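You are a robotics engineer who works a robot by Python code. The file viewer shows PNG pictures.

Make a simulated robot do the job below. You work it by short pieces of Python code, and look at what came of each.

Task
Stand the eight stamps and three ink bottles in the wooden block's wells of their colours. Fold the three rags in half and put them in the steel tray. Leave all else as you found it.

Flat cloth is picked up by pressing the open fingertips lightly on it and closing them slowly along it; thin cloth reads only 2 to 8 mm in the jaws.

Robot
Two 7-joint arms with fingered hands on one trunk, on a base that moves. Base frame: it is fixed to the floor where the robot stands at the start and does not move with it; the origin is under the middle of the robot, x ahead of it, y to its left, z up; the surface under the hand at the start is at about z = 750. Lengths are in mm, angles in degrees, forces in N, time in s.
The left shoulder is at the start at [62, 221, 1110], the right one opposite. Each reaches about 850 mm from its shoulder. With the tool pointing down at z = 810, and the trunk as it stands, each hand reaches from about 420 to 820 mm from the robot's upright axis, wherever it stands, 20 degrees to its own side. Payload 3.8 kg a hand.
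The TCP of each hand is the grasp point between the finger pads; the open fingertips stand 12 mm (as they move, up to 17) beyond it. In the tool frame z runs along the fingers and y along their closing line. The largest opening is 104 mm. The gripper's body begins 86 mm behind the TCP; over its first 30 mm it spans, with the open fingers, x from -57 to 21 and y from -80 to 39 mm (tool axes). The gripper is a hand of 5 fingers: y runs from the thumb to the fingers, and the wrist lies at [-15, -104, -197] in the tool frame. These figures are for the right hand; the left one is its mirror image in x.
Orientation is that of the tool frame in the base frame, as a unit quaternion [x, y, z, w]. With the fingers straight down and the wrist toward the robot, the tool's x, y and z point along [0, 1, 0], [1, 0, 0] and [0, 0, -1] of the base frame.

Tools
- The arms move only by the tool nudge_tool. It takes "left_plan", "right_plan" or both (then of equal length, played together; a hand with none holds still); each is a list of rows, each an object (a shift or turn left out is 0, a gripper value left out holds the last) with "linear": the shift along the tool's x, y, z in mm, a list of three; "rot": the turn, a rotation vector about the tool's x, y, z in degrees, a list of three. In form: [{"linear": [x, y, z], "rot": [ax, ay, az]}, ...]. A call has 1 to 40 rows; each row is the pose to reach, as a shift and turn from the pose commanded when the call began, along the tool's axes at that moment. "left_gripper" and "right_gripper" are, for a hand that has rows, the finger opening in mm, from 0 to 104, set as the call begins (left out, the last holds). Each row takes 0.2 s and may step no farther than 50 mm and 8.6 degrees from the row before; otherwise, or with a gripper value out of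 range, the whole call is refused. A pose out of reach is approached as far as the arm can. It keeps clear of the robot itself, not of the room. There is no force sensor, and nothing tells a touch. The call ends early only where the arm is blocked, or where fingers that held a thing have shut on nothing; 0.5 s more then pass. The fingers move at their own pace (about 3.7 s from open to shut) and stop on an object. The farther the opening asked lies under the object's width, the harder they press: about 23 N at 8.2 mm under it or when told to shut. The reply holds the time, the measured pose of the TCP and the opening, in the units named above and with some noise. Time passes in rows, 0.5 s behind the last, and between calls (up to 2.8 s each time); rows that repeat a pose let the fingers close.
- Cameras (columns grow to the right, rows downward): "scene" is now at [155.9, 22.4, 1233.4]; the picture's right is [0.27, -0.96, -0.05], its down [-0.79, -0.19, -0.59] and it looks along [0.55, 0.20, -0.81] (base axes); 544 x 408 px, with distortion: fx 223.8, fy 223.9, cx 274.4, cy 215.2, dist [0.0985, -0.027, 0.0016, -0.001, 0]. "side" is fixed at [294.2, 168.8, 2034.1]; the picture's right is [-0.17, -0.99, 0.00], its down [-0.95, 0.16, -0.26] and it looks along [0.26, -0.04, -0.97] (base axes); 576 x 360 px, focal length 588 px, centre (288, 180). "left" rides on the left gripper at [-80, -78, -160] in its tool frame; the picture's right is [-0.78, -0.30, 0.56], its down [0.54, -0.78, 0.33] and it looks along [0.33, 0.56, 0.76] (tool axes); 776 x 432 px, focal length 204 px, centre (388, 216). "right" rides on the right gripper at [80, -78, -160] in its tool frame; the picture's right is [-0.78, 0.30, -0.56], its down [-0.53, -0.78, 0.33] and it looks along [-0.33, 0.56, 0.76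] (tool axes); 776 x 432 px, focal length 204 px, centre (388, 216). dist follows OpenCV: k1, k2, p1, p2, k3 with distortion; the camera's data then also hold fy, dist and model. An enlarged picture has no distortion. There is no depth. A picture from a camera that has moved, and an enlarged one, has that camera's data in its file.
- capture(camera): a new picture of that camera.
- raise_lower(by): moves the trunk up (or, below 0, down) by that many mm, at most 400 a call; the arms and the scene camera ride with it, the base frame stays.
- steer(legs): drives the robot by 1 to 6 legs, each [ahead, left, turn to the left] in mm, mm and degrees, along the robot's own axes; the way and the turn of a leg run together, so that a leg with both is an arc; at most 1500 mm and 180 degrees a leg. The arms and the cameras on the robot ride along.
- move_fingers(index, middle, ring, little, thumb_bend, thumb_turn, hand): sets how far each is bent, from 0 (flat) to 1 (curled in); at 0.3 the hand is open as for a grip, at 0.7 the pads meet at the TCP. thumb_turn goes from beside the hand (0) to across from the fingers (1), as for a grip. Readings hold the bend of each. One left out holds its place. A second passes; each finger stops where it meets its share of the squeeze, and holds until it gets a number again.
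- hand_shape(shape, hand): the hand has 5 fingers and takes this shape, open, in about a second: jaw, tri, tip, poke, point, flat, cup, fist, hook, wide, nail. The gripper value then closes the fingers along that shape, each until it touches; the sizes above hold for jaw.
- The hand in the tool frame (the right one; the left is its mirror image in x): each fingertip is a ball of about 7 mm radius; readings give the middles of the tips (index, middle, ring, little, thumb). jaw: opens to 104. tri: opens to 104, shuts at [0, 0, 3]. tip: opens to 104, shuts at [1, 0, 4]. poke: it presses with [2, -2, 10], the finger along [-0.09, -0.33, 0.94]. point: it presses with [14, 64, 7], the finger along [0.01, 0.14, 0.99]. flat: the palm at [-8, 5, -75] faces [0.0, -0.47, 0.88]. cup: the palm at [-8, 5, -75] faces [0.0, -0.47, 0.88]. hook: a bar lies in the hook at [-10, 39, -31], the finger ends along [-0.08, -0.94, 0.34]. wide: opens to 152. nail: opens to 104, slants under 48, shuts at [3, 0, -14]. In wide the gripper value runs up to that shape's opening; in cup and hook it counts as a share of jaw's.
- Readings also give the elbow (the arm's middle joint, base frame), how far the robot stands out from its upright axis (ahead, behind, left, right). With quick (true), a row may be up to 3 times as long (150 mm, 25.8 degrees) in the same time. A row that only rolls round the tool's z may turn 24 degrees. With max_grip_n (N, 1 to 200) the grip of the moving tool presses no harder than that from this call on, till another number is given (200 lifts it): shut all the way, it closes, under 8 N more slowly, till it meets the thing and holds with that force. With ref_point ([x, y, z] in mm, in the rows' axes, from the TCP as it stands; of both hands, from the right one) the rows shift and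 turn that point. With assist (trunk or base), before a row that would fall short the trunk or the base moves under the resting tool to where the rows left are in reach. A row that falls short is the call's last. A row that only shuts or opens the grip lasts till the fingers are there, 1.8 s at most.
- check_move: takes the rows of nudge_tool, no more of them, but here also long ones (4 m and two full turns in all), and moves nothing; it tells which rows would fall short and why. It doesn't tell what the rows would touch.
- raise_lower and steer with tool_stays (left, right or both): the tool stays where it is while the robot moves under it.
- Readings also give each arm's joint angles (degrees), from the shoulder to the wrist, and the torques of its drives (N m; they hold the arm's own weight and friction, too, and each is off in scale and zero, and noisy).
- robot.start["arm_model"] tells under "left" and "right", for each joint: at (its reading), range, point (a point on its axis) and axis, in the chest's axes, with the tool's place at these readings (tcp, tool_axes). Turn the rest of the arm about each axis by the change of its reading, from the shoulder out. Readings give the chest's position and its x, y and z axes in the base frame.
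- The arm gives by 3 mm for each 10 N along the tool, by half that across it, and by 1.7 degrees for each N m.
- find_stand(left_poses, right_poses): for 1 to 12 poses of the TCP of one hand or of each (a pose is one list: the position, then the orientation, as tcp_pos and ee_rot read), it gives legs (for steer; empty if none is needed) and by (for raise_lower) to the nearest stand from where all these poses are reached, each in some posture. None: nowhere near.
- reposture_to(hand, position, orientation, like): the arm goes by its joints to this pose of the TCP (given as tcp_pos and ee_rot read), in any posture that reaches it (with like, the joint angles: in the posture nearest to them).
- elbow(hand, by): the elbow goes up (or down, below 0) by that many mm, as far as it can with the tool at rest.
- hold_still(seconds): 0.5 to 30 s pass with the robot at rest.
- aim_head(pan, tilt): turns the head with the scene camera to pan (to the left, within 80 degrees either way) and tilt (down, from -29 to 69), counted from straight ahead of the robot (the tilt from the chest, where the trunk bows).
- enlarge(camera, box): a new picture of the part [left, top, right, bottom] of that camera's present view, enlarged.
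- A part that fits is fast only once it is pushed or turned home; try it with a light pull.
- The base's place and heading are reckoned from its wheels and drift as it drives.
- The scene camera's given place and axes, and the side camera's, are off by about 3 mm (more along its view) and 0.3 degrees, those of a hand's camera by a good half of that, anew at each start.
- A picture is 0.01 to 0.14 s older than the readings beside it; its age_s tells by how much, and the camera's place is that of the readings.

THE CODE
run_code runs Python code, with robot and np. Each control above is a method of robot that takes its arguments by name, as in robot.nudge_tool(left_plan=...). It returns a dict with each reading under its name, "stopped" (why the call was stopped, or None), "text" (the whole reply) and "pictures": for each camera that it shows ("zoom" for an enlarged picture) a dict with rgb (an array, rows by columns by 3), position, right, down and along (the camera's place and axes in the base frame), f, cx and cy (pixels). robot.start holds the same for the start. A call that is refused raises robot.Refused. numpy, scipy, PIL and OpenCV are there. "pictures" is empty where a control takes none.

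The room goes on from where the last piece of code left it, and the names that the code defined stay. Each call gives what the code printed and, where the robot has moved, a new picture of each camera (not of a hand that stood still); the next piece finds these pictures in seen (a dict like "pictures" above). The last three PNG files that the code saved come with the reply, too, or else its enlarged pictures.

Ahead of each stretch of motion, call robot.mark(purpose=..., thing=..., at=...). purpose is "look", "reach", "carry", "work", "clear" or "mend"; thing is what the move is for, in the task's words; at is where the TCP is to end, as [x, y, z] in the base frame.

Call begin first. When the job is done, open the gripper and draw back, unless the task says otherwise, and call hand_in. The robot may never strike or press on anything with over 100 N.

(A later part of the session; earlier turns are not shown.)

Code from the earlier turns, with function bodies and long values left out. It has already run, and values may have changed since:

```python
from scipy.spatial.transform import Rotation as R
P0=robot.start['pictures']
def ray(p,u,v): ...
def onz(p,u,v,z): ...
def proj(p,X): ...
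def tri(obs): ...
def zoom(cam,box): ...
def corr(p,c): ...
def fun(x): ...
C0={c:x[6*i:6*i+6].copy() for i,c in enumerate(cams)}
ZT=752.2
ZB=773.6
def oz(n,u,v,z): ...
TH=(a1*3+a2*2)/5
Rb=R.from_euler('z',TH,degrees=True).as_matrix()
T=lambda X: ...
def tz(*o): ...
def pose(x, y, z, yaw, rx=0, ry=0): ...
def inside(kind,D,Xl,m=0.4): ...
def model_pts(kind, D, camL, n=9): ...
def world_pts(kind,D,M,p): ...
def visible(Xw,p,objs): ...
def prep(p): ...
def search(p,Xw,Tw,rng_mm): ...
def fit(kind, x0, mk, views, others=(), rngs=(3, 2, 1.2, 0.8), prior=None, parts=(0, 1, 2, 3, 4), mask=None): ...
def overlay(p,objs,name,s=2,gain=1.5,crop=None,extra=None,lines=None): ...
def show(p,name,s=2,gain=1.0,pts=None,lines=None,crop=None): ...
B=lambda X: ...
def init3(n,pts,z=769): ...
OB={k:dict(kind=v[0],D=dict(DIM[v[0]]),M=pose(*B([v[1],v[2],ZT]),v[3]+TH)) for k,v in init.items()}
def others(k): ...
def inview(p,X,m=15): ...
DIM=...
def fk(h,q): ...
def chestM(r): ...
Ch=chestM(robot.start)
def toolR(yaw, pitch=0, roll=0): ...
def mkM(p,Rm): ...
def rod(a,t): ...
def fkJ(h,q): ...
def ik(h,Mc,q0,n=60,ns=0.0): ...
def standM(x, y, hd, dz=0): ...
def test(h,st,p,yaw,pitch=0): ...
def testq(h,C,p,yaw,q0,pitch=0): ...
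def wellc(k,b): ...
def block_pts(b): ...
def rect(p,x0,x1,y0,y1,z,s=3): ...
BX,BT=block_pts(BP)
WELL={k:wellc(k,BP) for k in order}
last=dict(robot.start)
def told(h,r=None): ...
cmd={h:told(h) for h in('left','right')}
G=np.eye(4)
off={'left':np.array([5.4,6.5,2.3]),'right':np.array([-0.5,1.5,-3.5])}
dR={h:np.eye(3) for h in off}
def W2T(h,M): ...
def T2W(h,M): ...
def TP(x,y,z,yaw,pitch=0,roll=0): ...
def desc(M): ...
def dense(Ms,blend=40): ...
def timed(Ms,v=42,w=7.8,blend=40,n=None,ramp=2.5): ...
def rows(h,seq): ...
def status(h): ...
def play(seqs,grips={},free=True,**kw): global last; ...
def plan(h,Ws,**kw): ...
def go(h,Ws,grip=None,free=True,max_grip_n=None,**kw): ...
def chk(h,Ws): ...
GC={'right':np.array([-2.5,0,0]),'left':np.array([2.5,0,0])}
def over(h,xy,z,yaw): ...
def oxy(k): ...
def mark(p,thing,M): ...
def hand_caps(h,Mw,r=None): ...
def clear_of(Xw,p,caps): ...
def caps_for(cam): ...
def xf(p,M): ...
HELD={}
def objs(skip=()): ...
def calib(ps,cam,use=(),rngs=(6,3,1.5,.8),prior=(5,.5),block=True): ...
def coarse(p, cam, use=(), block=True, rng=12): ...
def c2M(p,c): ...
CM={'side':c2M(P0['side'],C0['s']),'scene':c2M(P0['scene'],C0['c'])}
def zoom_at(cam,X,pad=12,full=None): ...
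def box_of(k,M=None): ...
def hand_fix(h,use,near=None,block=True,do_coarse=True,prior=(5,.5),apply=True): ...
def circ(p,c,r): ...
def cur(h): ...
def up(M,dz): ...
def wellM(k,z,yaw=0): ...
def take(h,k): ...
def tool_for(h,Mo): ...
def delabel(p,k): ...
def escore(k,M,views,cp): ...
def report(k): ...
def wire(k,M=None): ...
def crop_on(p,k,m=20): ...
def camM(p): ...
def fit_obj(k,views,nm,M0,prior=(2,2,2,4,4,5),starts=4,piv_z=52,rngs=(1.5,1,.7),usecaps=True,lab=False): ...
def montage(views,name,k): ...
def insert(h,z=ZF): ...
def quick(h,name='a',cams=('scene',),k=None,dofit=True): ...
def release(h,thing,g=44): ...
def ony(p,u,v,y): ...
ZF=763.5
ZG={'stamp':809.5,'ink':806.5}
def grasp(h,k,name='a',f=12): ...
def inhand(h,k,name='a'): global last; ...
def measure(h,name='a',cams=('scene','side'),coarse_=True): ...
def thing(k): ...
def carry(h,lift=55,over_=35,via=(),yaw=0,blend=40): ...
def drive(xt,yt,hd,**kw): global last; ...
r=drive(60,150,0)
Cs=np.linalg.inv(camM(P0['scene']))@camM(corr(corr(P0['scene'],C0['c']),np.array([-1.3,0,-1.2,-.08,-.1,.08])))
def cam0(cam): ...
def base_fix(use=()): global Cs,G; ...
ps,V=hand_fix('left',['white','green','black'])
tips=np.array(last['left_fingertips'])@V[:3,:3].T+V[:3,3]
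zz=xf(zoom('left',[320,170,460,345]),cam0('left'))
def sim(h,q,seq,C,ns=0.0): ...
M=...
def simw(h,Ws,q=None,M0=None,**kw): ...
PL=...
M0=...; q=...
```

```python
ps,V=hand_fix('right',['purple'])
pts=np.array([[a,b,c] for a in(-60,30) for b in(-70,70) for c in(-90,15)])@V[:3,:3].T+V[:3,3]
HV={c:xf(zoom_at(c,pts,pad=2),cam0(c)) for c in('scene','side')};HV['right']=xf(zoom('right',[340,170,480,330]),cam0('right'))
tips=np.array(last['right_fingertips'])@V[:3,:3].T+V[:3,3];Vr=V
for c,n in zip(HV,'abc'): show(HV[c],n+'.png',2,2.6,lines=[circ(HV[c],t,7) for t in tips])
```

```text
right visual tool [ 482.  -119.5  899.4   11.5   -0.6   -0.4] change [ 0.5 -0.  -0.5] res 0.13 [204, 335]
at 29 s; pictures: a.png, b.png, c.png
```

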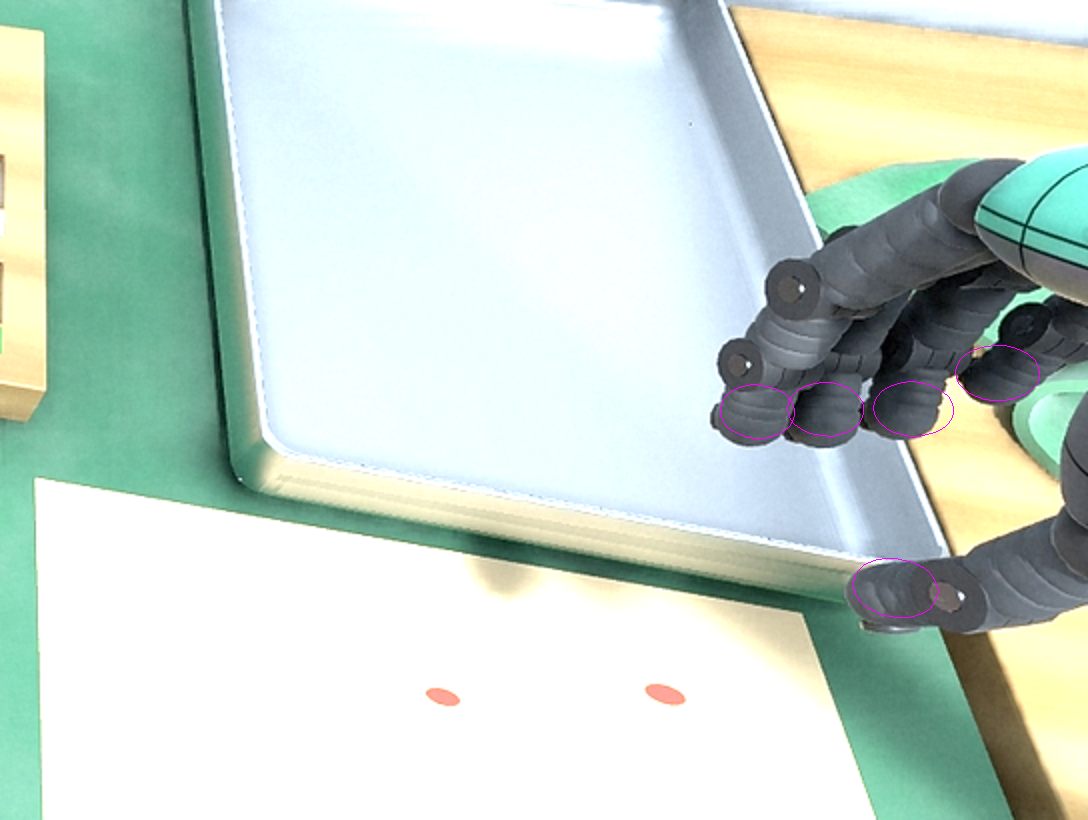

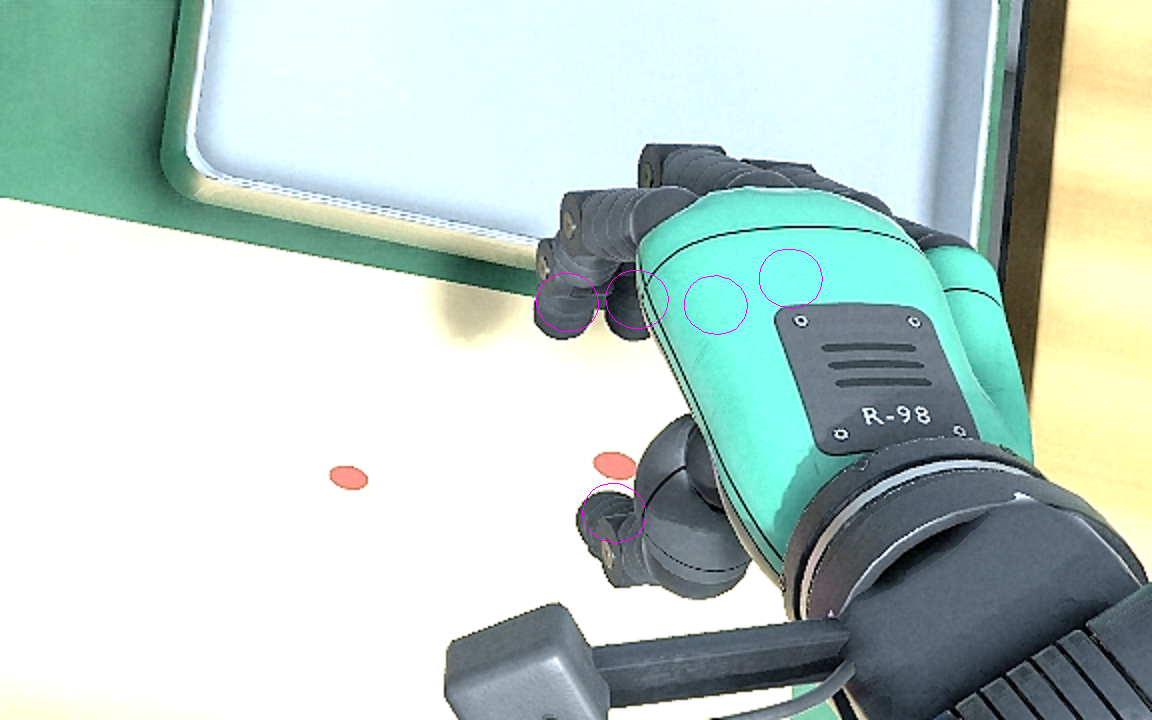

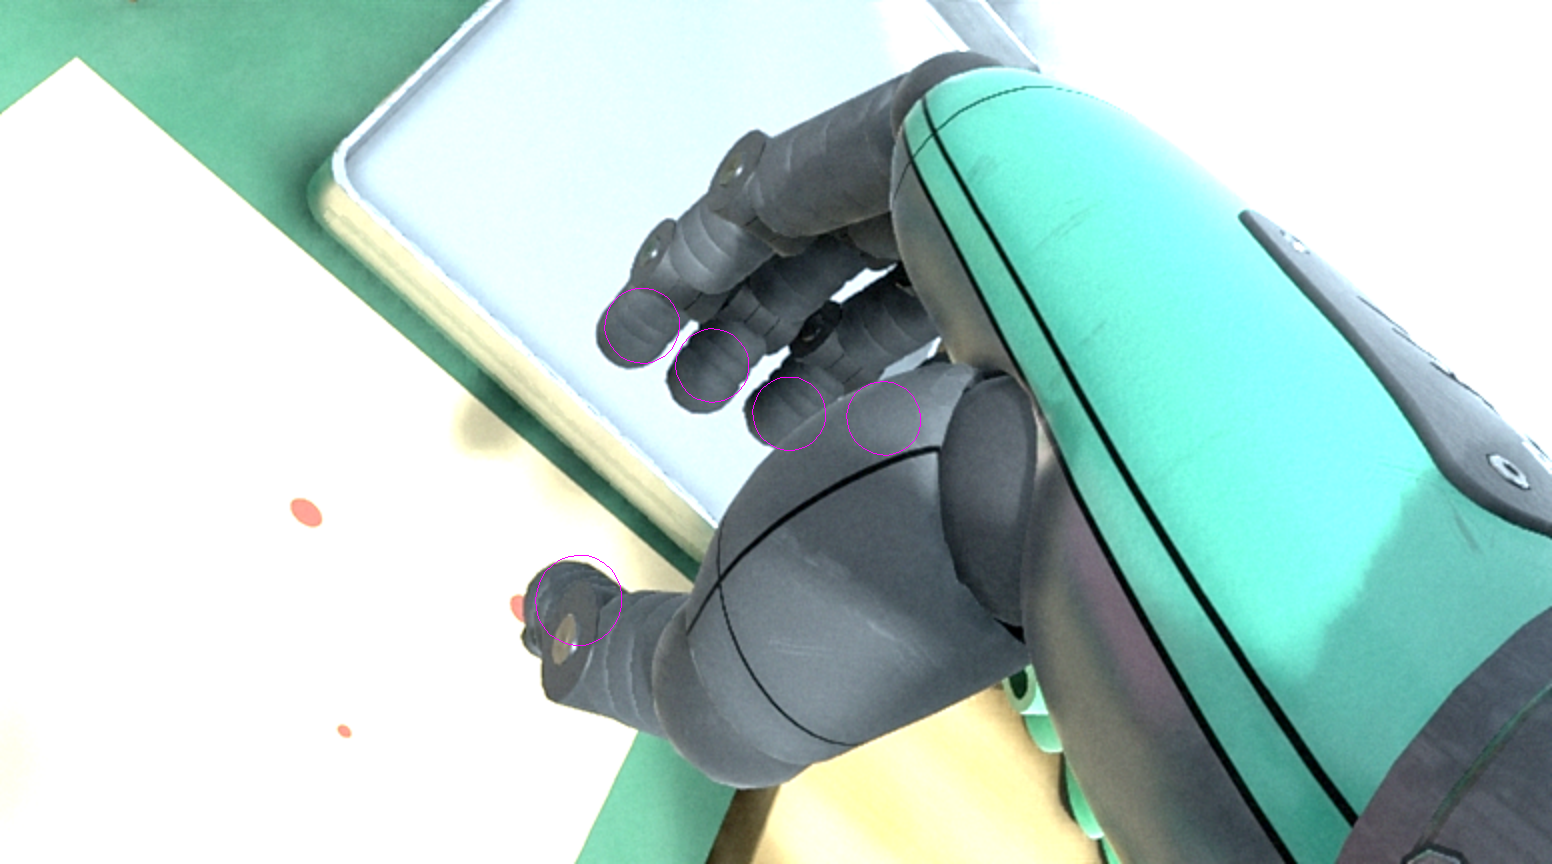

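```python
def tt(*o):
    X,res=tri([(HV[n],u/2,v/2) for n,u,v in o]); return ((X-Vr[:3,3])@Vr[:3,:3]).round(1),res.round(1)
print('idx tip',tt(('scene',753,415),('side',564,308),('right',637,328)))
print('idx DIP',tt(('scene',739,364),('side',544,266),('right',654,251)))
print('idx PIP',tt(('scene',791,289),('side',570,222),('right',735,173)))
print('idx MCP',tt(('scene',980,195),('side',668,222),('right',955,105)))
print('mid tip',tt(('scene',823,415),('side',636,308),('right',707,372)))
print('th tip',tt(('scene',888,590),('side',607,520),('right',568,608)))
print('th IP',tt(('scene',946,597),('side',609,554),('right',566,638)))
print('th nail',tt(('scene',885,627),('right',535,640)))
print('th MCP',tt(('side',692,540),('right',750,690)))
print('tray corners',tri([(HV['scene'],268/2,445/2),(HV['side'],195/2,165/2),(HV['right'],340/2,165/2)]))
print(T(tri([(HV['scene'],268/2,445/2),(HV['side'],195/2,165/2),(HV['right'],340/2,165/2)])[0]))
```

```text
idx tip (array([ 7.5, 24. ,  3.9]), array([0.3, 0.2, 0.2]))
idx DIP (array([15.6, 31.6, -8.4]), array([0.2, 0.3, 0.5]))
idx PIP (array([ 17.3,  37. , -32.5]), array([0.2, 0.3, 0.3]))
idx MCP (array([ 12.9,  28.1, -77.2]), array([1. , 0.9, 0.5]))
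mid tip (array([-9.4, 24.1,  3.7]), array([0.4, 0.4, 0. ]))
th tip (array([  2.4, -27.4,   2.8]), array([0.8, 0.1, 0.7]))
th IP (array([  9.7, -37.8, -15.5]), array([0.2, 0.4, 0.3]))
th nail (array([  2.8, -33.5,   8.5]), array([0.2, 0.2]))
th MCP (array([  2.7, -41.3, -50. ]), array([1.5, 1.5]))
tray corners (array([ 498.85, -243.23,  778.64]), array([1.02, 1.29, 1.43]))
[553.19 -44.65 778.64]
at 29 s; pictures: none, as the robot has not moved
```

```python
def hand_balls(h,w):
    sx=np.array([1 if h=='right' else -1,1,1]); ty=w/2+7; Bs=[]
    ch=[([7,ty,4],[8,ty+8,-8.4],[9,37+(ty-24)*.55,-32],[5,28,-77]),
        ([-10,ty,4],[-10,ty+11,-7],[-10,46+(ty-24)*.55,-30],[-13,33,-78]),
        ([-27,ty,0],[-27,ty+10,-11],[-28,43+(ty-24)*.55,-34],[-30,28,-80]),
        ([-42,ty+3,-11],[-44,ty+10,-22],[-46,37+(ty-24)*.5,-44],[-47,20,-82]),
        ([1,-ty-2,3],[2,-ty-13,-15.5],[2,-42-(ty-24)*.4,-50],[0,-30,-90])]
    for i,c in enumerate(ch):
        c=np.array(c,float)*sx; rr=[7.5,8.5,9.5,11] if i<4 else [8.5,9,15,18]
        for j in range(3):
            for s in np.linspace(0,1,6): Bs.append([*(c[j]+(c[j+1]-c[j])*s),rr[j]+(rr[j+1]-rr[j])*s])
    return np.array(Bs)
def dist_obj(X,kind,M):
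    D=DIM[kind];L=(X-M[:3,3])@M[:3,:3]
    q=np.abs(L-[0,0,D['H']/2])-[D['W']/2,D['L']/2,D['H']/2];d1=np.linalg.norm(np.maximum(q,0),axis=1)+np.minimum(q.max(1),0)
    rb=5 if kind=='stamp' else 1;q=np.c_[np.hypot(L[:,0],L[:,1])-D['r']+rb,L[:,2]-D['z2']+rb];d2=np.linalg.norm(np.maximum(q,0),axis=1)+np.minimum(q.max(1),0)-rb
    return np.minimum(d1,d2)
def clearance(h,M,w,ob):
    Bs=np.r_[hand_balls(h,w),hand_balls(h,12)];X=Bs[:,:3]@M[:3,:3].T+M[:3,3]
    return min([((dist_obj(X,kd,Mo)-Bs[:,3]).min(),n) for n,(kd,Mo) in ob.items()]+[(99,'')])
def oyaw(k): Rt=Rb.T@OB[k]['M'][:3,:3]; return np.degrees(np.arctan2(Rt[1,0],Rt[0,0]))
def study(seq):
    ob={n:(o['kind'],o['M']) for n,o in OB.items()}
    for k in seq:
        kd=OB[k]['kind'];rest={n:v for n,v in ob.items() if n!=k};z=ZG[kd]
        print(k,round(oyaw(k)),'\n  pick ',' '.join(f"{y}:{clearance('left',over('left',oxy(k),z,y),42,rest)[0]:.0f}" for y in range(-30,76,10)))
        print('  place',' '.join(f"{y}:{clearance('left',over('left',WELL[k],z+11.3,y),34,rest)[0]:.0f}" for y in range(-70,61,10)))
        ob[k]=(kd,wellM(k,ZF))
ZG={'stamp':811,'ink':806.5}
study(['ink_red','orange','ink_blue','ink_black','yellow','blue','black','green','white'])
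print();study(['ink_red','orange','ink_blue','ink_black','blue','black','yellow','white','green'])
```

```text
ink_red 3 
  pick  -30:19 -20:21 -10:25 0:28 10:27 20:29 30:32 40:32 50:35 60:39 70:38
  place -70:73 -60:74 -50:76 -40:80 -30:85 -20:90 -10:95 0:93 10:87 20:82 30:76 40:71 50:66 60:62
orange -27 
  pick  -30:73 -20:75 -10:79 0:75 10:70 20:66 30:63 40:61 50:61 60:61 70:63
  place -70:1 -60:-3 -50:-4 -40:-0 -30:-1 -20:2 -10:2 0:3 10:6 20:4 30:5 40:4 50:6 60:8
ink_blue -35 
  pick  -30:18 -20:19 -10:19 0:21 10:26 20:29 30:33 40:37 50:42 60:44 70:40
  place -70:44 -60:48 -50:51 -40:48 -30:44 -20:38 -10:32 0:27 10:24 20:22 30:22 40:24 50:28 60:33
ink_black -42 
  pick  -30:4 -20:7 -10:9 0:9 10:10 20:13 30:13 40:15 50:20 60:25 70:32
  place -70:26 -60:22 -50:19 -40:17 -30:18 -20:21 -10:25 0:28 10:24 20:20 30:16 40:15 50:17 60:20
yellow 82 
  pick  -30:57 -20:58 -10:54 0:48 10:41 20:35 30:30 40:27 50:26 60:27 70:31
  place -70:23 -60:28 -50:34 -40:38 -30:34 -20:30 -10:24 0:18 10:13 20:10 30:6 40:5 50:7 60:9
blue 54 
  pick  -30:56 -20:60 -10:64 0:63 10:59 20:52 30:46 40:40 50:36 60:33 70:32
  place -70:10 -60:12 -50:12 -40:15 -30:11 -20:7 -10:6 0:7 10:10 20:15 30:20 40:23 50:23 60:18
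black 50 
  pick  -30:65 -20:62 -10:61 0:62 10:64 20:61 30:56 40:52 50:49 60:49 70:50
  place -70:21 -60:21 -50:19 -40:15 -30:10 -20:7 -10:6 0:7 10:10 20:10 30:6 40:5 50:7 60:9
green 73 
  pick  -30:53 -20:50 -10:46 0:44 10:44 20:46 30:49 40:54 50:56 60:50 70:45
  place -70:23 -60:28 -50:34 -40:38 -30:34 -20:29 -10:24 0:18 10:13 20:10 30:6 40:5 50:7 60:9
white 57 
  pick  -30:71 -20:75 -10:78 0:80 10:82 20:86 30:90 40:95 50:99 60:99 70:99
  place -70:21 -60:16 -50:14 -40:10 -30:9 -20:7 -10:6 0:7 10:10 20:10 30:6 40:5 50:7 60:9

ink_red 3 
  pick  -30:19 -20:21 -10:25 0:28 10:27 20:29 30:32 40:32 50:35 60:39 70:38
  place -70:73 -60:74 -50:76 -40:80 -30:85 -20:90 -10:95 0:93 10:87 20:82 30:76 40:71 50:66 60:62
orange -27 
  pick  -30:73 -20:75 -10:79 0:75 10:70 20:66 30:63 40:61 50:61 60:61 70:63
  place -70:1 -60:-3 -50:-4 -40:-0 -30:-1 -20:2 -10:2 0:3 10:6 20:4 30:5 40:4 50:6 60:8
ink_blue -35 
  pick  -30:18 -20:19 -10:19 0:21 10:26 20:29 30:33 40:37 50:42 60:44 70:40
  place -70:44 -60:48 -50:51 -40:48 -30:44 -20:38 -10:32 0:27 10:24 20:22 30:22 40:24 50:28 60:33
ink_black -42 
  pick  -30:4 -20:7 -10:9 0:9 10:10 20:13 30:13 40:15 50:20 60:25 70:32
  place -70:26 -60:22 -50:19 -40:17 -30:18 -20:21 -10:25 0:28 10:24 20:20 30:16 40:15 50:17 60:20
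blue 54 
  pick  -30:32 -20:28 -10:24 0:19 10:16 20:17 30:21 40:22 50:23 60:24 70:27
  place -70:10 -60:12 -50:12 -40:15 -30:11 -20:7 -10:6 0:7 10:10 20:15 30:20 40:23 50:23 60:18
black 50 
  pick  -30:65 -20:62 -10:61 0:62 10:64 20:61 30:56 40:52 50:49 60:49 70:50
  place -70:21 -60:21 -50:19 -40:16 -30:13 -20:13 -10:16 0:16 10:14 20:10 30:6 40:5 50:7 60:9
yellow 82 
  pick  -30:99 -20:99 -10:99 0:99 10:99 20:99 30:99 40:99 50:99 60:99 70:99
  place -70:1 -60:-3 -50:-4 -40:0 -30:-0 -20:2 -10:2 0:3 10:6 20:5 30:6 40:5 50:7 60:9
white 57 
  pick  -30:32 -20:34 -10:38 0:40 10:39 20:41 30:45 40:45 50:47 60:51 70:56
  place -70:21 -60:16 -50:14 -40:10 -30:9 -20:12 -10:12 0:14 10:13 20:10 30:6 40:5 50:7 60:9
green 73 
  pick  -30:53 -20:59 -10:63 0:68 10:71 20:69 30:65 40:61 50:56 60:50 70:45
  place -70:1 -60:-3 -50:-4 -40:0 -30:-0 -20:2 -10:2 0:3 10:6 20:5 30:6 40:5 50:7 60:9
at 29 s; pictures: none, as the robot has not moved
```

```python
def simall(PL):
    q=None;M0=None
    for k,yaw,wy in PL:
        py=yaw+wy-oyaw(k);z=ZG[OB[k]['kind']]
        A=over('left',oxy(k),z,yaw);Bm=over('left',WELL[k],z+11,py);print(k,'pick',yaw,'place',round(py))
        q=simw('left',([up(M0,45)] if M0 is not None else [])+[up(A,55),A],q,M0);q=simw('left',[up(A,95),up(Bm,85),Bm],q,A);M0=Bm
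simall([('orange',15,0),('ink_red',8,0),('ink_blue',10,-90),('ink_black',10,-90),('yellow',42,0),('blue',14,0),('black',5,0),('green',33,0),('white',57,0)])
simall([('white',-10,0)])
```

```text
orange pick 15 place 42
  q [ 33.  41.   1.  87.  32. -74.  12.] maxerr 0.1 minmargin 2 elbow [241. 565. 916.] y range 563.0 578.0 zmin 883.0 wrist [ 554.  598. 1012.]
  q [  38.  -12.  -27.   94.  -35. -107.   56.] maxerr 0.1 minmargin 0 elbow [278. 300. 868.] y range 294.0 573.0 zmin 868.0 wrist [ 528.  151. 1023.]
ink_red pick 8 place 5
  q [ 20.  19.  26. 109.  23. -88. -10.] maxerr 0.1 minmargin 4 elbow [197. 482. 845.] y range 299.0 489.0 zmin 843.0 wrist [ 464.  587. 1007.]
  q [ 63. -17. -28.  53. -11. -76.  39.] maxerr 0.1 minmargin 6 elbow [360. 275. 959.] y range 274.0 500.0 zmin 846.0 wrist [ 632.  100. 1018.]
ink_blue pick 10 place -45
  q [ 22.  21.  10. 110.  16. -87.   7.] maxerr 0.1 minmargin 6 elbow [210. 481. 848.] y range 275.0 485.0 zmin 848.0 wrist [ 498.  502. 1007.]
  q [ 57.   7. -16.  67.  36. -78. -31.] maxerr 0.1 minmargin 15 elbow [358. 401. 930.] y range 401.0 491.0 zmin 850.0 wrist [ 670.  340. 1018.]
ink_black pick 10 place -38
  q [ 34.  20.  -1.  98.  13. -83.  13.] maxerr 0.1 minmargin 25 elbow [263. 472. 867.] y range 401.0 474.0 zmin 867.0 wrist [ 561.  459. 1007.]
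  q [ 59.   0. -22.  65.  27. -74. -16.] maxerr 0.1 minmargin 19 elbow [362. 362. 933.] y range 362.0 476.0 zmin 869.0 wrist [ 661.  252. 1018.]
yellow pick 42 place -40
  q [ 65.  17.  -8.  48.  -6. -72.  38.] maxerr 0.1 minmargin 23 elbow [374. 453. 970.] y range 362.0 455.0 zmin 931.0 wrist [ 698.  488. 1012.]
  q [ 41.   4. -28.  99.  23. -85.  -4.] maxerr 0.1 minmargin 18 elbow [296. 380. 868.] y range 372.0 456.0 zmin 868.0 wrist [ 538.  219. 1023.]
blue pick 14 place -40
  q [ 48.  18.  -5.  77.   9. -77.  14.] maxerr 0.1 minmargin 23 elbow [322. 459. 906.] y range 378.0 461.0 zmin 871.0 wrist [ 634.  461. 1012.]
  q [ 44.  13. -13.  90.  35. -85. -22.] maxerr 0.1 minmargin 21 elbow [308. 429. 884.] y range 429.0 462.0 zmin 884.0 wrist [ 598.  360. 1023.]
black pick 5 place -45
  q [ 44.  13. -10.  86.   8. -81.  13.] maxerr 0.1 minmargin 26 elbow [311. 432. 887.] y range 429.0 434.0 zmin 886.0 wrist [ 613.  388. 1012.]
  q [ 50.   0. -25.  82.  27. -81. -15.] maxerr 0.1 minmargin 22 elbow [332. 361. 898.] y range 358.0 432.0 zmin 889.0 wrist [ 605.  225. 1023.]
green pick 33 place -40
  q [  27.   11.  -12.  114.  -12. -100.   40.] maxerr 0.1 minmargin 9 elbow [235. 423. 840.] y range 360.0 423.0 zmin 840.0 wrist [ 503.  339. 1012.]
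  q [ 44.  -4. -33.  91.  17. -83.  -0.] maxerr 0.1 minmargin 2 elbow [306. 334. 880.] y range 325.0 423.0 zmin 842.0 wrist [ 539.  150. 1023.]
white pick 57 place 0
  q [  12.   -9.  -14.  127.  -46. -109.   47.] maxerr 0.1 minmargin 0 elbow [164. 322. 822.] y range 315.0 377.0 zmin 822.0 wrist [ 430.  279. 1012.]
  q [ 48. -21. -26.  73. -20. -83.  30.] maxerr 0.1 minmargin 0 elbow [309. 255. 912.] y range 247.0 321.0 zmin 823.0 wrist [ 567.   84. 1023.]
white pick -10 place -67
  q [  6.  37.  -7. 137.  27. -84.  23.] maxerr 0.1 minmargin 0 elbow [141. 549. 873.] y range 549.0 562.0 zmin 873.0 wrist [ 394.  390. 1012.]
  q [ 64.   1. -40.  64.  51. -74. -30.] maxerr 0.1 minmargin 4 elbow [375. 357. 952.] y range 357.0 550.0 zmin 874.0 wrist [ 640.  175. 1023.]
at 29 s; pictures: none, as the robot has not moved
```

```python
simall([('ink_red',8,0),('orange',12,0),('ink_blue',10,-90),('ink_black',10,-90),('yellow',42,0),('blue',14,0),('black',5,0),('green',33,0),('white',57,0)])
print()
simall([('ink_blue',10,-90),('orange',12,0),('ink_red',8,0),('ink_black',10,-90)])
print()
simall([('ink_black',10,-90),('ink_blue',10,-90),('ink_red',8,0),('orange',12,0),('yellow',42,0)])
```

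```text
ink_red pick 8 place 5
  q [ 10.  40.  17. 109.  37. -78.   7.] maxerr 0.1 minmargin 2 elbow [157. 567. 889.] y range 562.0 578.0 zmin 883.0 wrist [ 464.  587. 1007.]
  q [ 68.  -9. -44.  53.   5. -76.  47.] maxerr 0.1 minmargin 14 elbow [379. 305. 974.] y range 305.0 584.0 zmin 891.0 wrist [ 632.  100. 1018.]
orange pick 12 place 39
  q [ 33.  47.  -4.  86.  39. -70.  13.] maxerr 0.1 minmargin 14 elbow [234. 586. 935.] y range 306.0 590.0 zmin 925.0 wrist [ 553.  604. 1012.]
  q [  72.   21.  -71.   95.   26. -108.   98.] maxerr 0.2 minmargin 0 elbow [381. 449. 980.] y range 448.0 594.0 zmin 927.0 wrist [ 525.  156. 1023.]
ink_blue pick 10 place -45
  q [ 58.  77. -60. 110.  48. -57.  53.] maxerr 0.1 minmargin 4 elbow [ 209.  652. 1057.] y range 449.0 653.0 zmin 983.0 wrist [ 498.  502. 1007.]
  q [ 75.  29. -61.  67.  72. -58. -16.] maxerr 0.1 minmargin 31 elbow [ 377.  490. 1005.] y range 490.0 655.0 zmin 1005.0 wrist [ 670.  340. 1018.]
ink_black pick 10 place -38
  q [ 64.  61. -60.  98.  44. -63.  50.] maxerr 0.1 minmargin 45 elbow [ 271.  615. 1021.] y range 491.0 617.0 zmin 1008.0 wrist [ 561.  459. 1007.]
  q [ 77.  19. -65.  65.  61. -57.   3.] maxerr 0.1 minmargin 41 elbow [ 393.  443. 1005.] y range 443.0 618.0 zmin 1005.0 wrist [ 661.  252. 1018.]
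yellow pick 42 place -40
  q [ 79.  35. -62.  48.  35. -67.  58.] maxerr 0.1 minmargin 42 elbow [ 371.  517. 1027.] y range 444.0 536.0 zmin 1008.0 wrist [ 698.  488. 1012.]
  q [ 71.  31. -69.  99.  50. -64.  25.] maxerr 0.1 minmargin 36 elbow [365. 497. 987.] y range 497.0 561.0 zmin 987.0 wrist [ 538.  219. 1023.]
blue pick 14 place -40
  q [ 70.  48. -60.  77.  44. -63.  44.] maxerr 0.1 minmargin 42 elbow [ 323.  571. 1013.] y range 497.0 577.0 zmin 990.0 wrist [ 634.  461. 1012.]
  q [ 69.  43. -61.  90.  67. -58.   1.] maxerr 0.1 minmargin 43 elbow [ 333.  553. 1000.] y range 553.0 579.0 zmin 1000.0 wrist [ 598.  360. 1023.]
black pick 5 place -45
  q [ 69.  44. -62.  86.  42. -66.  46.] maxerr 0.1 minmargin 46 elbow [ 331.  557. 1003.] y range 554.0 565.0 zmin 1003.0 wrist [ 613.  388. 1012.]
  q [ 74.  24. -66.  82.  59. -60.   8.] maxerr 0.1 minmargin 40 elbow [381. 465. 993.] y range 465.0 561.0 zmin 993.0 wrist [ 605.  225. 1023.]
green pick 33 place -40
  q [ 62.  53. -62. 114.  30. -93.  85.] maxerr 0.1 minmargin 19 elbow [291. 590. 996.] y range 466.0 591.0 zmin 996.0 wrist [ 503.  339. 1012.]
  q [ 73.  19. -71.  91.  46. -66.  29.] maxerr 0.1 minmargin 14 elbow [385. 438. 983.] y range 438.0 592.0 zmin 983.0 wrist [ 539.  150. 1023.]
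white pick 57 place 0
  q [  78.   53.  -85.  127.   42. -112.  126.] maxerr 0.1 minmargin 0 elbow [ 315.  587. 1033.] y range 438.0 588.0 zmin 981.0 wrist [ 430.  279. 1012.]
  q [ 92.   6. -94.  73.  47. -71.  76.] maxerr 0.1 minmargin 0 elbow [ 417.  374. 1065.] y range 374.0 590.0 zmin 1036.0 wrist [ 567.   84. 1023.]

ink_blue pick 10 place -45
  q [ 20.  38.   1. 110.  28. -80.  21.] maxerr 0.1 minmargin 2 elbow [195. 555. 887.] y range 555.0 568.0 zmin 883.0 wrist [ 498.  502. 1007.]
  q [ 61.  15. -28.  67.  48. -73. -25.] maxerr 0.1 minmargin 22 elbow [363. 435. 944.] y range 435.0 563.0 zmin 889.0 wrist [ 670.  340. 1018.]
orange pick 12 place 39
  q [ 33.  44.  -1.  86.  36. -72.  10.] maxerr 0.1 minmargin 35 elbow [237. 576. 925.] y range 435.0 580.0 zmin 925.0 wrist [ 553.  604. 1012.]
  q [  72.   21.  -71.   95.   26. -108.   98.] maxerr 0.1 minmargin 0 elbow [381. 449. 980.] y range 448.0 584.0 zmin 919.0 wrist [ 525.  156. 1023.]
ink_red pick 8 place 5
  q [ 55.  90. -61. 109.  59. -43.  42.] maxerr 0.1 minmargin 4 elbow [ 158.  666. 1101.] y range 449.0 667.0 zmin 983.0 wrist [ 464.  587. 1007.]
  q [ 80.  -1. -71.  53.  30. -72.  60.] maxerr 0.1 minmargin 22 elbow [ 404.  337. 1017.] y range 337.0 667.0 zmin 1017.0 wrist [ 632.  100. 1018.]
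ink_black pick 10 place -38
  q [ 63.  60. -59.  98.  44. -63.  50.] maxerr 0.1 minmargin 22 elbow [ 271.  614. 1018.] y range 338.0 616.0 zmin 1010.0 wrist [ 561.  459. 1007.]
  q [ 76.  19. -64.  65.  60. -58.   2.] maxerr 0.1 minmargin 41 elbow [ 393.  442. 1003.] y range 442.0 617.0 zmin 1003.0 wrist [ 661.  252. 1018.]

ink_black pick 10 place -38
  q [ 36.  34. -13.  98.  23. -80.  25.] maxerr 0.2 minmargin 2 elbow [259. 530. 897.] y range 530.0 568.0 zmin 884.0 wrist [ 561.  459. 1007.]
  q [ 62.   7. -34.  65.  37. -70. -10.] maxerr 0.1 minmargin 23 elbow [371. 392. 947.] y range 392.0 534.0 zmin 899.0 wrist [ 661.  252. 1018.]
ink_blue pick 10 place -45
  q [ 20.  42.  -1. 110.  30. -79.  24.] maxerr 0.1 minmargin 28 elbow [194. 568. 898.] y range 392.0 572.0 zmin 898.0 wrist [ 498.  502. 1007.]
  q [ 61.  16. -31.  67.  49. -72. -24.] maxerr 0.1 minmargin 24 elbow [364. 440. 948.] y range 440.0 576.0 zmin 900.0 wrist [ 670.  340. 1018.]
ink_red pick 8 place 5
  q [  7.  49.  14. 109.  43. -72.  14.] maxerr 0.1 minmargin 33 elbow [146. 600. 921.] y range 441.0 608.0 zmin 921.0 wrist [ 464.  587. 1007.]
  q [ 71.  -7. -50.  53.  11. -76.  50.] maxerr 0.1 minmargin 16 elbow [385. 314. 982.] y range 314.0 616.0 zmin 923.0 wrist [ 632.  100. 1018.]
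orange pick 12 place 39
  q [ 35.  55. -13.  86.  45. -66.  19.] maxerr 0.1 minmargin 16 elbow [228. 609. 963.] y range 315.0 612.0 zmin 943.0 wrist [ 553.  604. 1012.]
  q [  72.   21.  -71.   95.   26. -108.   98.] maxerr 0.1 minmargin 0 elbow [381. 449. 980.] y range 448.0 615.0 zmin 946.0 wrist [ 525.  156. 1023.]
yellow pick 42 place -40
  q [ 79.  35. -61.  48.  35. -68.  58.] maxerr 0.1 minmargin 4 elbow [ 371.  517. 1027.] y range 449.0 540.0 zmin 983.0 wrist [ 698.  488. 1012.]
  q [ 71.  30. -69.  99.  50. -64.  25.] maxerr 0.1 minmargin 36 elbow [364. 496. 986.] y range 496.0 561.0 zmin 986.0 wrist [ 538.  219. 1023.]
at 29 s; pictures: none, as the robot has not moved
```

```python
ZG={'stamp':811,'ink':807.5}
def approach(h,k,yaw,rise=None,g=None,via=()):
    z=ZG[OB[k]['kind']]; M=over(h,oxy(k),z,yaw); mark('reach',thing(k),M)
    Ws=([up(cur(h),rise)] if rise else [])+list(via)+[up(M,868-z),up(M,842-z)]
    go(h,Ws,grip=g,blend=30)
def look_pick(h,k,name='a'):
    near=[n for n in OB if n!=k and np.linalg.norm(OB[n]['M'][:2,3]-OB[k]['M'][:2,3])<140]
    ps,V=hand_fix(h,[k]+near,near=np.concatenate([box_of(k)+d for d in([-40,-40,0],[40,40,0],[40,-40,0],[-40,40,0])]))
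    # keep the commanded pose's own small offset
    resync(h); montage([ps[0]],name,k); return ps
def resync(h,n=6):
    Ms=[told(h,robot.capture(camera='side')) for i in range(n)]
    cmd[h]=mkM(np.mean([M[:3,3] for M in Ms],0),R.from_matrix([M[:3,:3] for M in Ms]).mean().as_matrix())
try:
    rr=[robot.capture(camera='side') for i in range(3)]; print([ (r['left_tcp_pos'],r['left_ee_rot']) for r in rr])
except Exception as e: print('err',e,list(rr[0]))
```

```text
err 'left_tcp_pos' ['stopped', 'text', 'taken', 'pictures']
at 29 s; pictures: none, as the robot has not moved
```

```python
for h in('left','right'):
    for p,r in[(robot.capture(camera=h)['pictures'][h],last),(robot.capture(camera=h)['pictures'][h],last),(P0[h],robot.start)]:
        K=np.linalg.inv(told(h,r))@camM(p); print(h,p['position'],K[:3,3],np.degrees(R.from_matrix(K[:3,:3]).as_rotvec()))
```

```text
left [ 495.6  208.  1053.4] [ -80.46  -76.88 -159.8 ] [ -38.63  -38.5  -143.61]
left [ 495.6  208.  1053.4] [ -80.46  -76.88 -159.8 ] [ -38.63  -38.5  -143.61]
left [ 323.1  222.3 1053.8] [ -80.48  -77.13 -159.6 ] [ -38.52  -38.56 -143.62]
right [ 344.  -189.3 1056.5] [  80.95  -77.39 -159.16] [-38.64  38.54 143.66]
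right [ 344.  -189.3 1056.5] [  80.95  -77.39 -159.16] [-38.64  38.54 143.66]
right [ 340.5  -15.2 1115. ] [  80.93  -77.2  -159.45] [-38.74  38.55 143.63]
at 29 s; pictures: none, as the robot has not moved
```

```python
CT={'left':mkM([-80.47,-77.0,-159.7],R.from_rotvec(np.radians([-38.6,-38.53,-143.62])).as_matrix()),'right':mkM([80.94,-77.3,-159.3],R.from_rotvec(np.radians([-38.67,38.54,143.64])).as_matrix())}
def resync(h):
    Ms=[told(h),camM(robot.capture(camera=h)['pictures'][h])@np.linalg.inv(CT[h])]
    cmd[h]=mkM(np.mean([M[:3,3] for M in Ms],0),R.from_matrix([M[:3,:3] for M in Ms]).mean().as_matrix())
resync('left')
approach('left','ink_red',8,g=40)
ps=look_pick('left','ink_red');print(last['left_fingertips'])
```

```text
t 31.4 n 8 stopped None
left world [564.3 581.7 842.4   7.9  -0.1   0.1] grip 39.4 err [-1.1 -0.7  0.4] [ 0.1  0.  -0.1] q [13, 42, 18, 110, 39, -82, 8] elbow [163. 576. 900.]
left visual tool [563.7 581.1 841.8   7.9   0.    0.3] change [-0.6 -0.6 -0.6] res 0.07 [179, 30]
[[-5.7, 26.4, 3.9], [11.1, 26.9, 2.8], [26.9, 27.9, -0.5], [42.4, 30.5, -12.7], [1.0, -26.6, 3.1]]
at 31 s; pictures: scene, left, side, a.png
```

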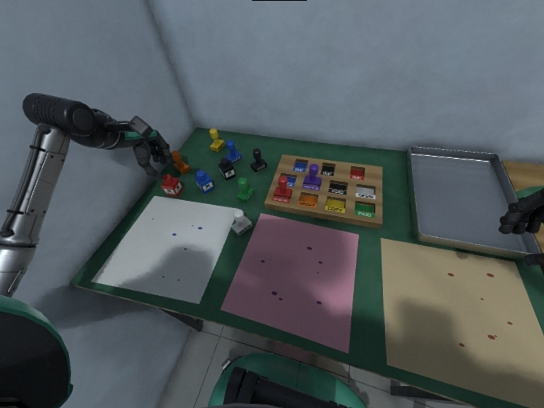

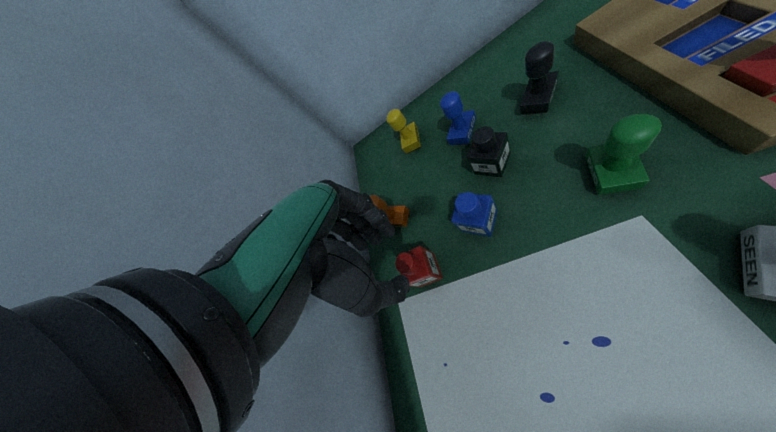

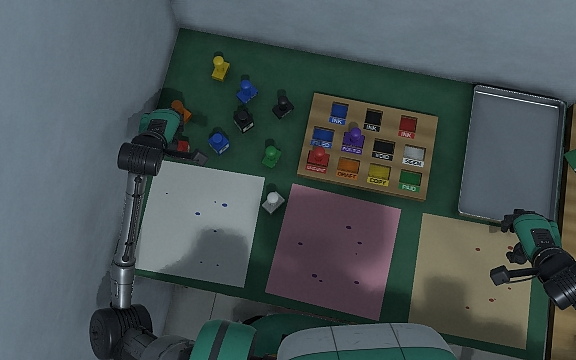

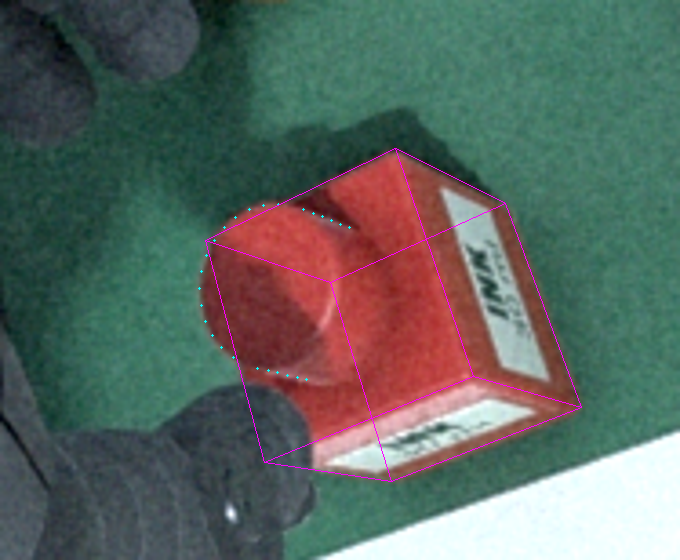

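```python
V=T2W('left',told('left'));tips=np.array(last['left_fingertips'])@V[:3,:3].T+V[:3,3];Vr=V
pts=np.array([[a,b,c] for a in(-20,55) for b in(-45,45) for c in(-40,60)])@V[:3,:3].T+V[:3,3]
HV={c:xf(zoom_at(c,pts,pad=12),cam0(c)) for c in('scene','left')}
c,e,n=calib([HV['scene']],'scene',['ink_red','ink_blue','orange'],rngs=(2.5,1.2,.8),prior=(2,.05),block=False);print(c,e,n);HV['scene']=corr(HV['scene'],c)
for c,n in zip(HV,'abc'): overlay(HV[c],objs(),n+'.png',2,2.6,lines=[circ(HV[c],t,7) for t in tips])
```

```text
[ 0.3   0.56 -1.89 -0.01 -0.07  0.01] 0.13 [210]
at 31 s; pictures: a.png, b.png
```

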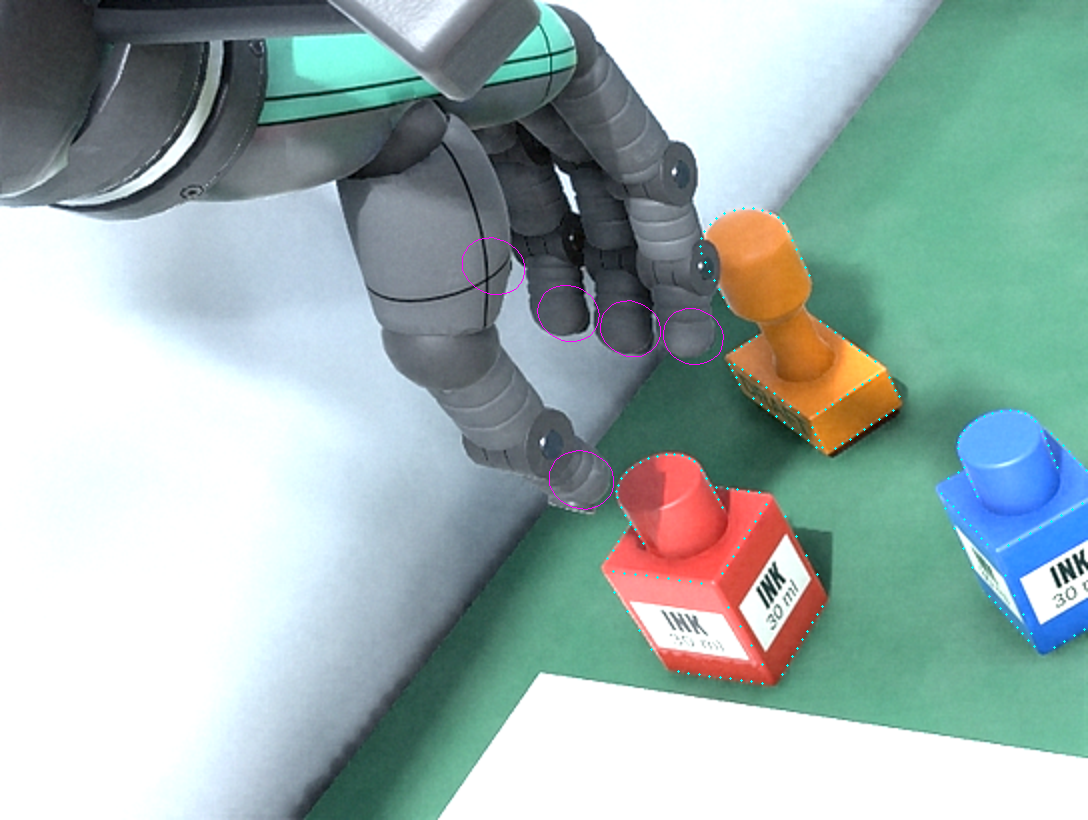

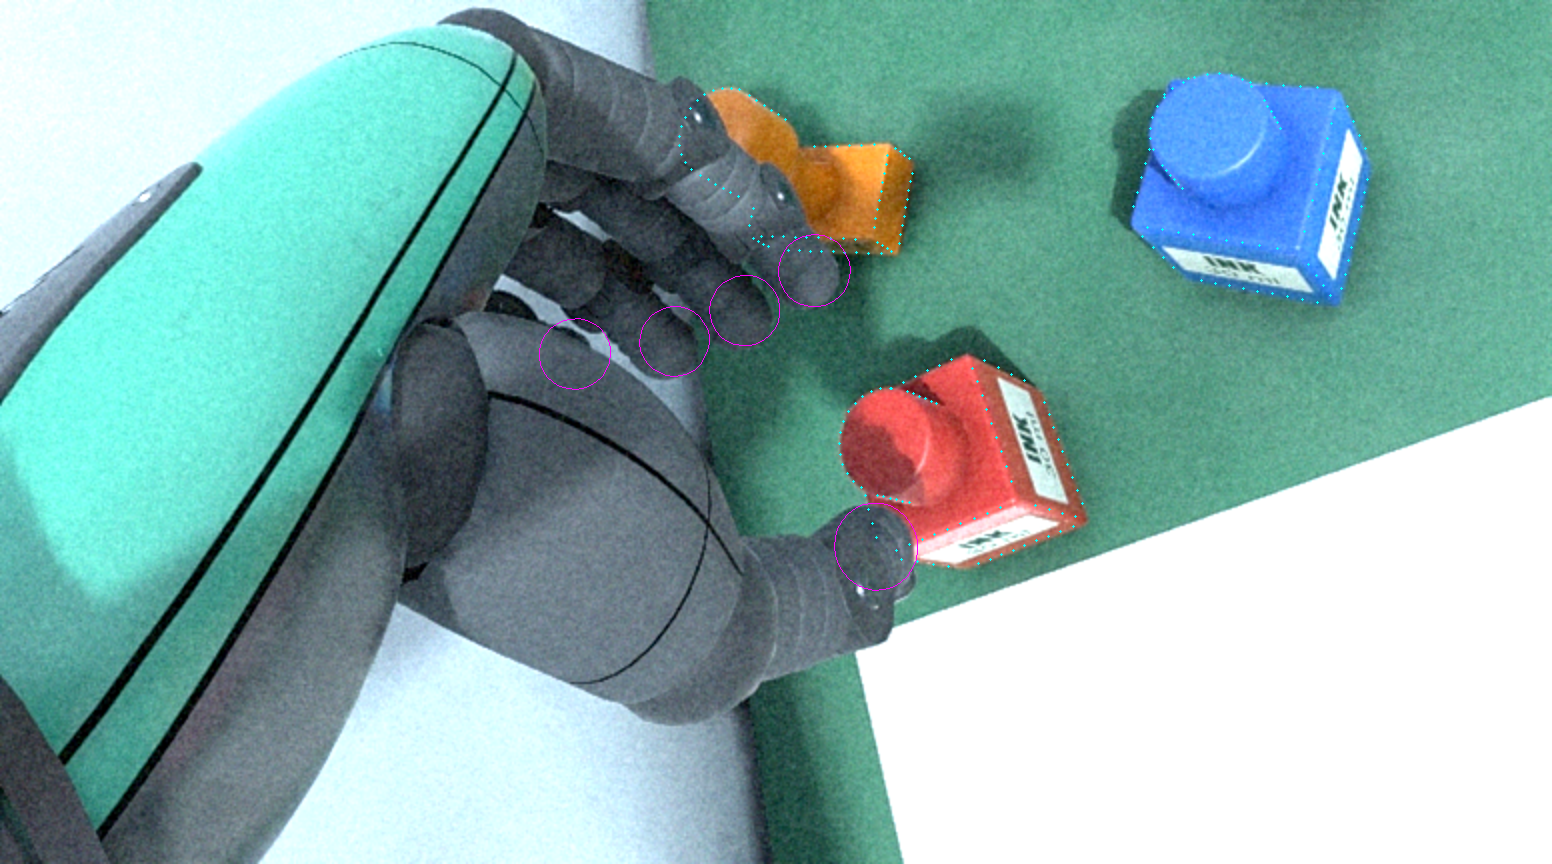

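```python
GC['left']=np.array([3.9,-1.0,0]);ZG={'stamp':810.5,'ink':806.5}
grasp('left','ink_red',f=14)
```

```text
t 32.6 n 4 stopped None
left world [565.2 583.3 806.6   7.8   0.2  -0.2] grip 39.4 err [0.2 0.1 0.1] [-0.2 -0.1 -0.1] q [11, 40, 17, 108, 38, -77, 7] elbow [154. 568. 891.]
t 34.6 n 1 stopped None
left world [565.1 583.2 806.8   7.9   0.2  -0.2] grip 11.9 err [0.1 0.  0.3] [-0.2 -0.1  0. ] q [11, 40, 17, 108, 38, -77, 7] elbow [154. 568. 891.]
[[-7.3, 12.3, 4.0], [11.4, 11.9, 4.3], [26.7, 6.2, 0.5], [42.1, 8.1, -12.2], [0.1, -16.6, 3.3]]
scores [0.72, 0.72, 0.72, 0.61, 0.57] x [-0.5  0.3 -0.   0.2  0.2 -1. ] [44]
knob in tool [ 3.9 -1.4  1.6]
at 35 s; pictures: scene, left, side, a.png
```

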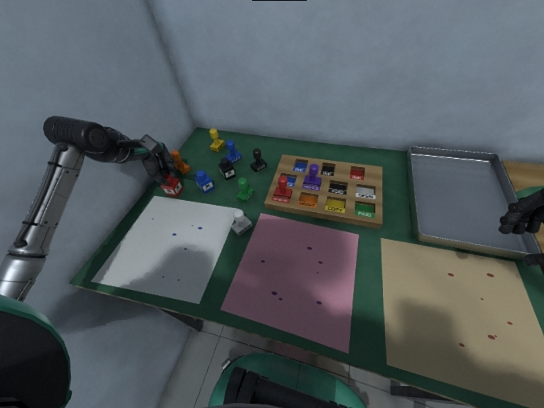

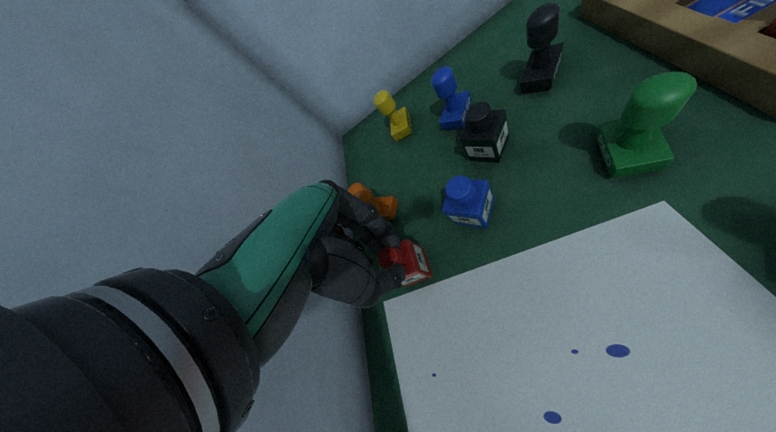

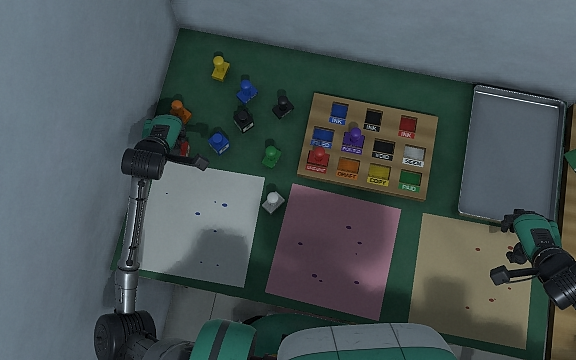

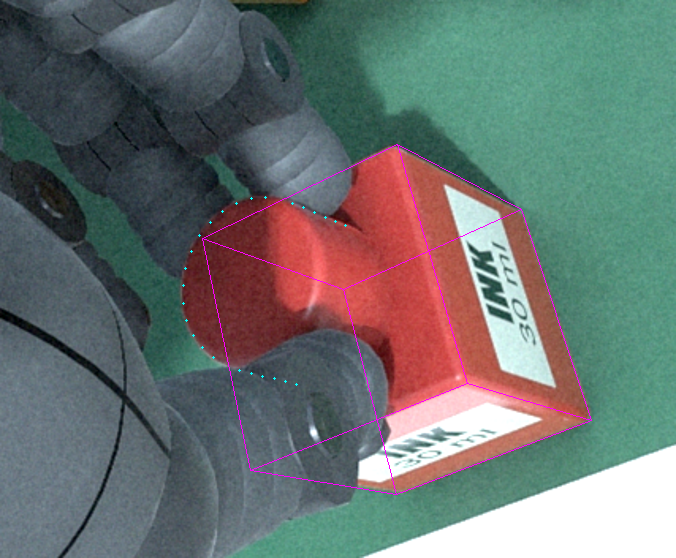

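```python
def path_clear(h,Ws,blend,w=12,held=True,skip=()):
    seq=[cmd[h]]+timed([cmd[h]]+[W2T(h,M) for M in Ws],blend=blend,v=12,w=3,ramp=1)
    # the arm smooths its aim a little: test a smoothed copy as well
    Bs=hand_balls(h,w); k=HELD[h][0] if held else None; out=[]
    if held:
        D=OB[k]['D']; pts=np.array([[a*D['W']/2,b*D['L']/2,c,0] for a in(-1,0,1) for b in(-1,-.5,0,.5,1) for c in(0,D['H']/2,D['H'])]); Mt=HELD[h][1]
        pts[:,:3]=pts[:,:3]@Mt[:3,:3].T+Mt[:3,3]; Bs=np.r_[Bs,pts]
    for M in seq:
        M=T2W(h,M);X=Bs[:,:3]@M[:3,:3].T+M[:3,3]
        out.append(min([((dist_obj(X,o['kind'],o['M'])-Bs[:,3]).min(),n) for n,o in OB.items() if n!=k and n not in skip])+(desc(M)[:3],))
    return min(out,key=lambda a:a[0]),round(out[0][0]),round(out[-1][0])
def carry(h,z0=850,z1=850,yaw=0,blend=45,via=(),dry=False):
    k=HELD[h][0]; Mh=tool_for(h,wellM(k,ZB+8,yaw)); Ws=[up(cur(h),z0-ZT),*via,up(Mh,z1-ZB-8),Mh]
    c=path_clear(h,Ws,blend); print('clearance',c); simw(h,Ws,blend=blend)
    if dry or c[0][0]<min(9,c[1]-1,c[2]-1): print('NOT MOVED'); return False
    mark('carry',thing(k),up(Mh,-18)); go(h,Ws,blend=blend); return True
if carry('left',850,850): vw=measure('left')
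```

```text
clearance ((np.float64(18.061641592632853), 'purple', array([690.9, 215.7, 904.5])), 34, 84)
  q [ 69.  -9. -44.  54.   6. -78.  48.] maxerr 0.1 minmargin 14 elbow [381. 306. 980.] y range 306.0 585.0 zmin 893.0 wrist [ 632.  101. 1037.]
t 38.9 n 19 stopped None
left world [735.7  90.7 836.5   6.4   0.5  -0.2] grip 11.6 err [ 1.9 -0.1  0.3] [-0.  -0.1  0.3] q [79, -2, -64, 54, 25, -75, 58] elbow [ 399.  336. 1014.]
left visual tool [735.2  90.1 835.5   6.2  -0.1  -0.5] change [-0.5 -0.6 -1. ] res 0.1 [66, 159]
left visual tool [735.3  90.2 835.5   6.2  -0.1  -0.5] change [0.1 0.  0. ] res 0.11 [65, 158]
side [ 0.27 -0.07 -0.28 -0.02  0.02  0.07] 0.04 [123, 21]
scores [0.8, 0.8, 0.8, 0.79] x [ 0.9  0.3 -1.  -0.2  1.  -1.2] [40, 56, 0]
ink_red obj-well [ 0.9 -0.1  6.3] yaw -1.0 tilt [1.3 0.8]
at 39 s; pictures: scene, left, side, a.png
```

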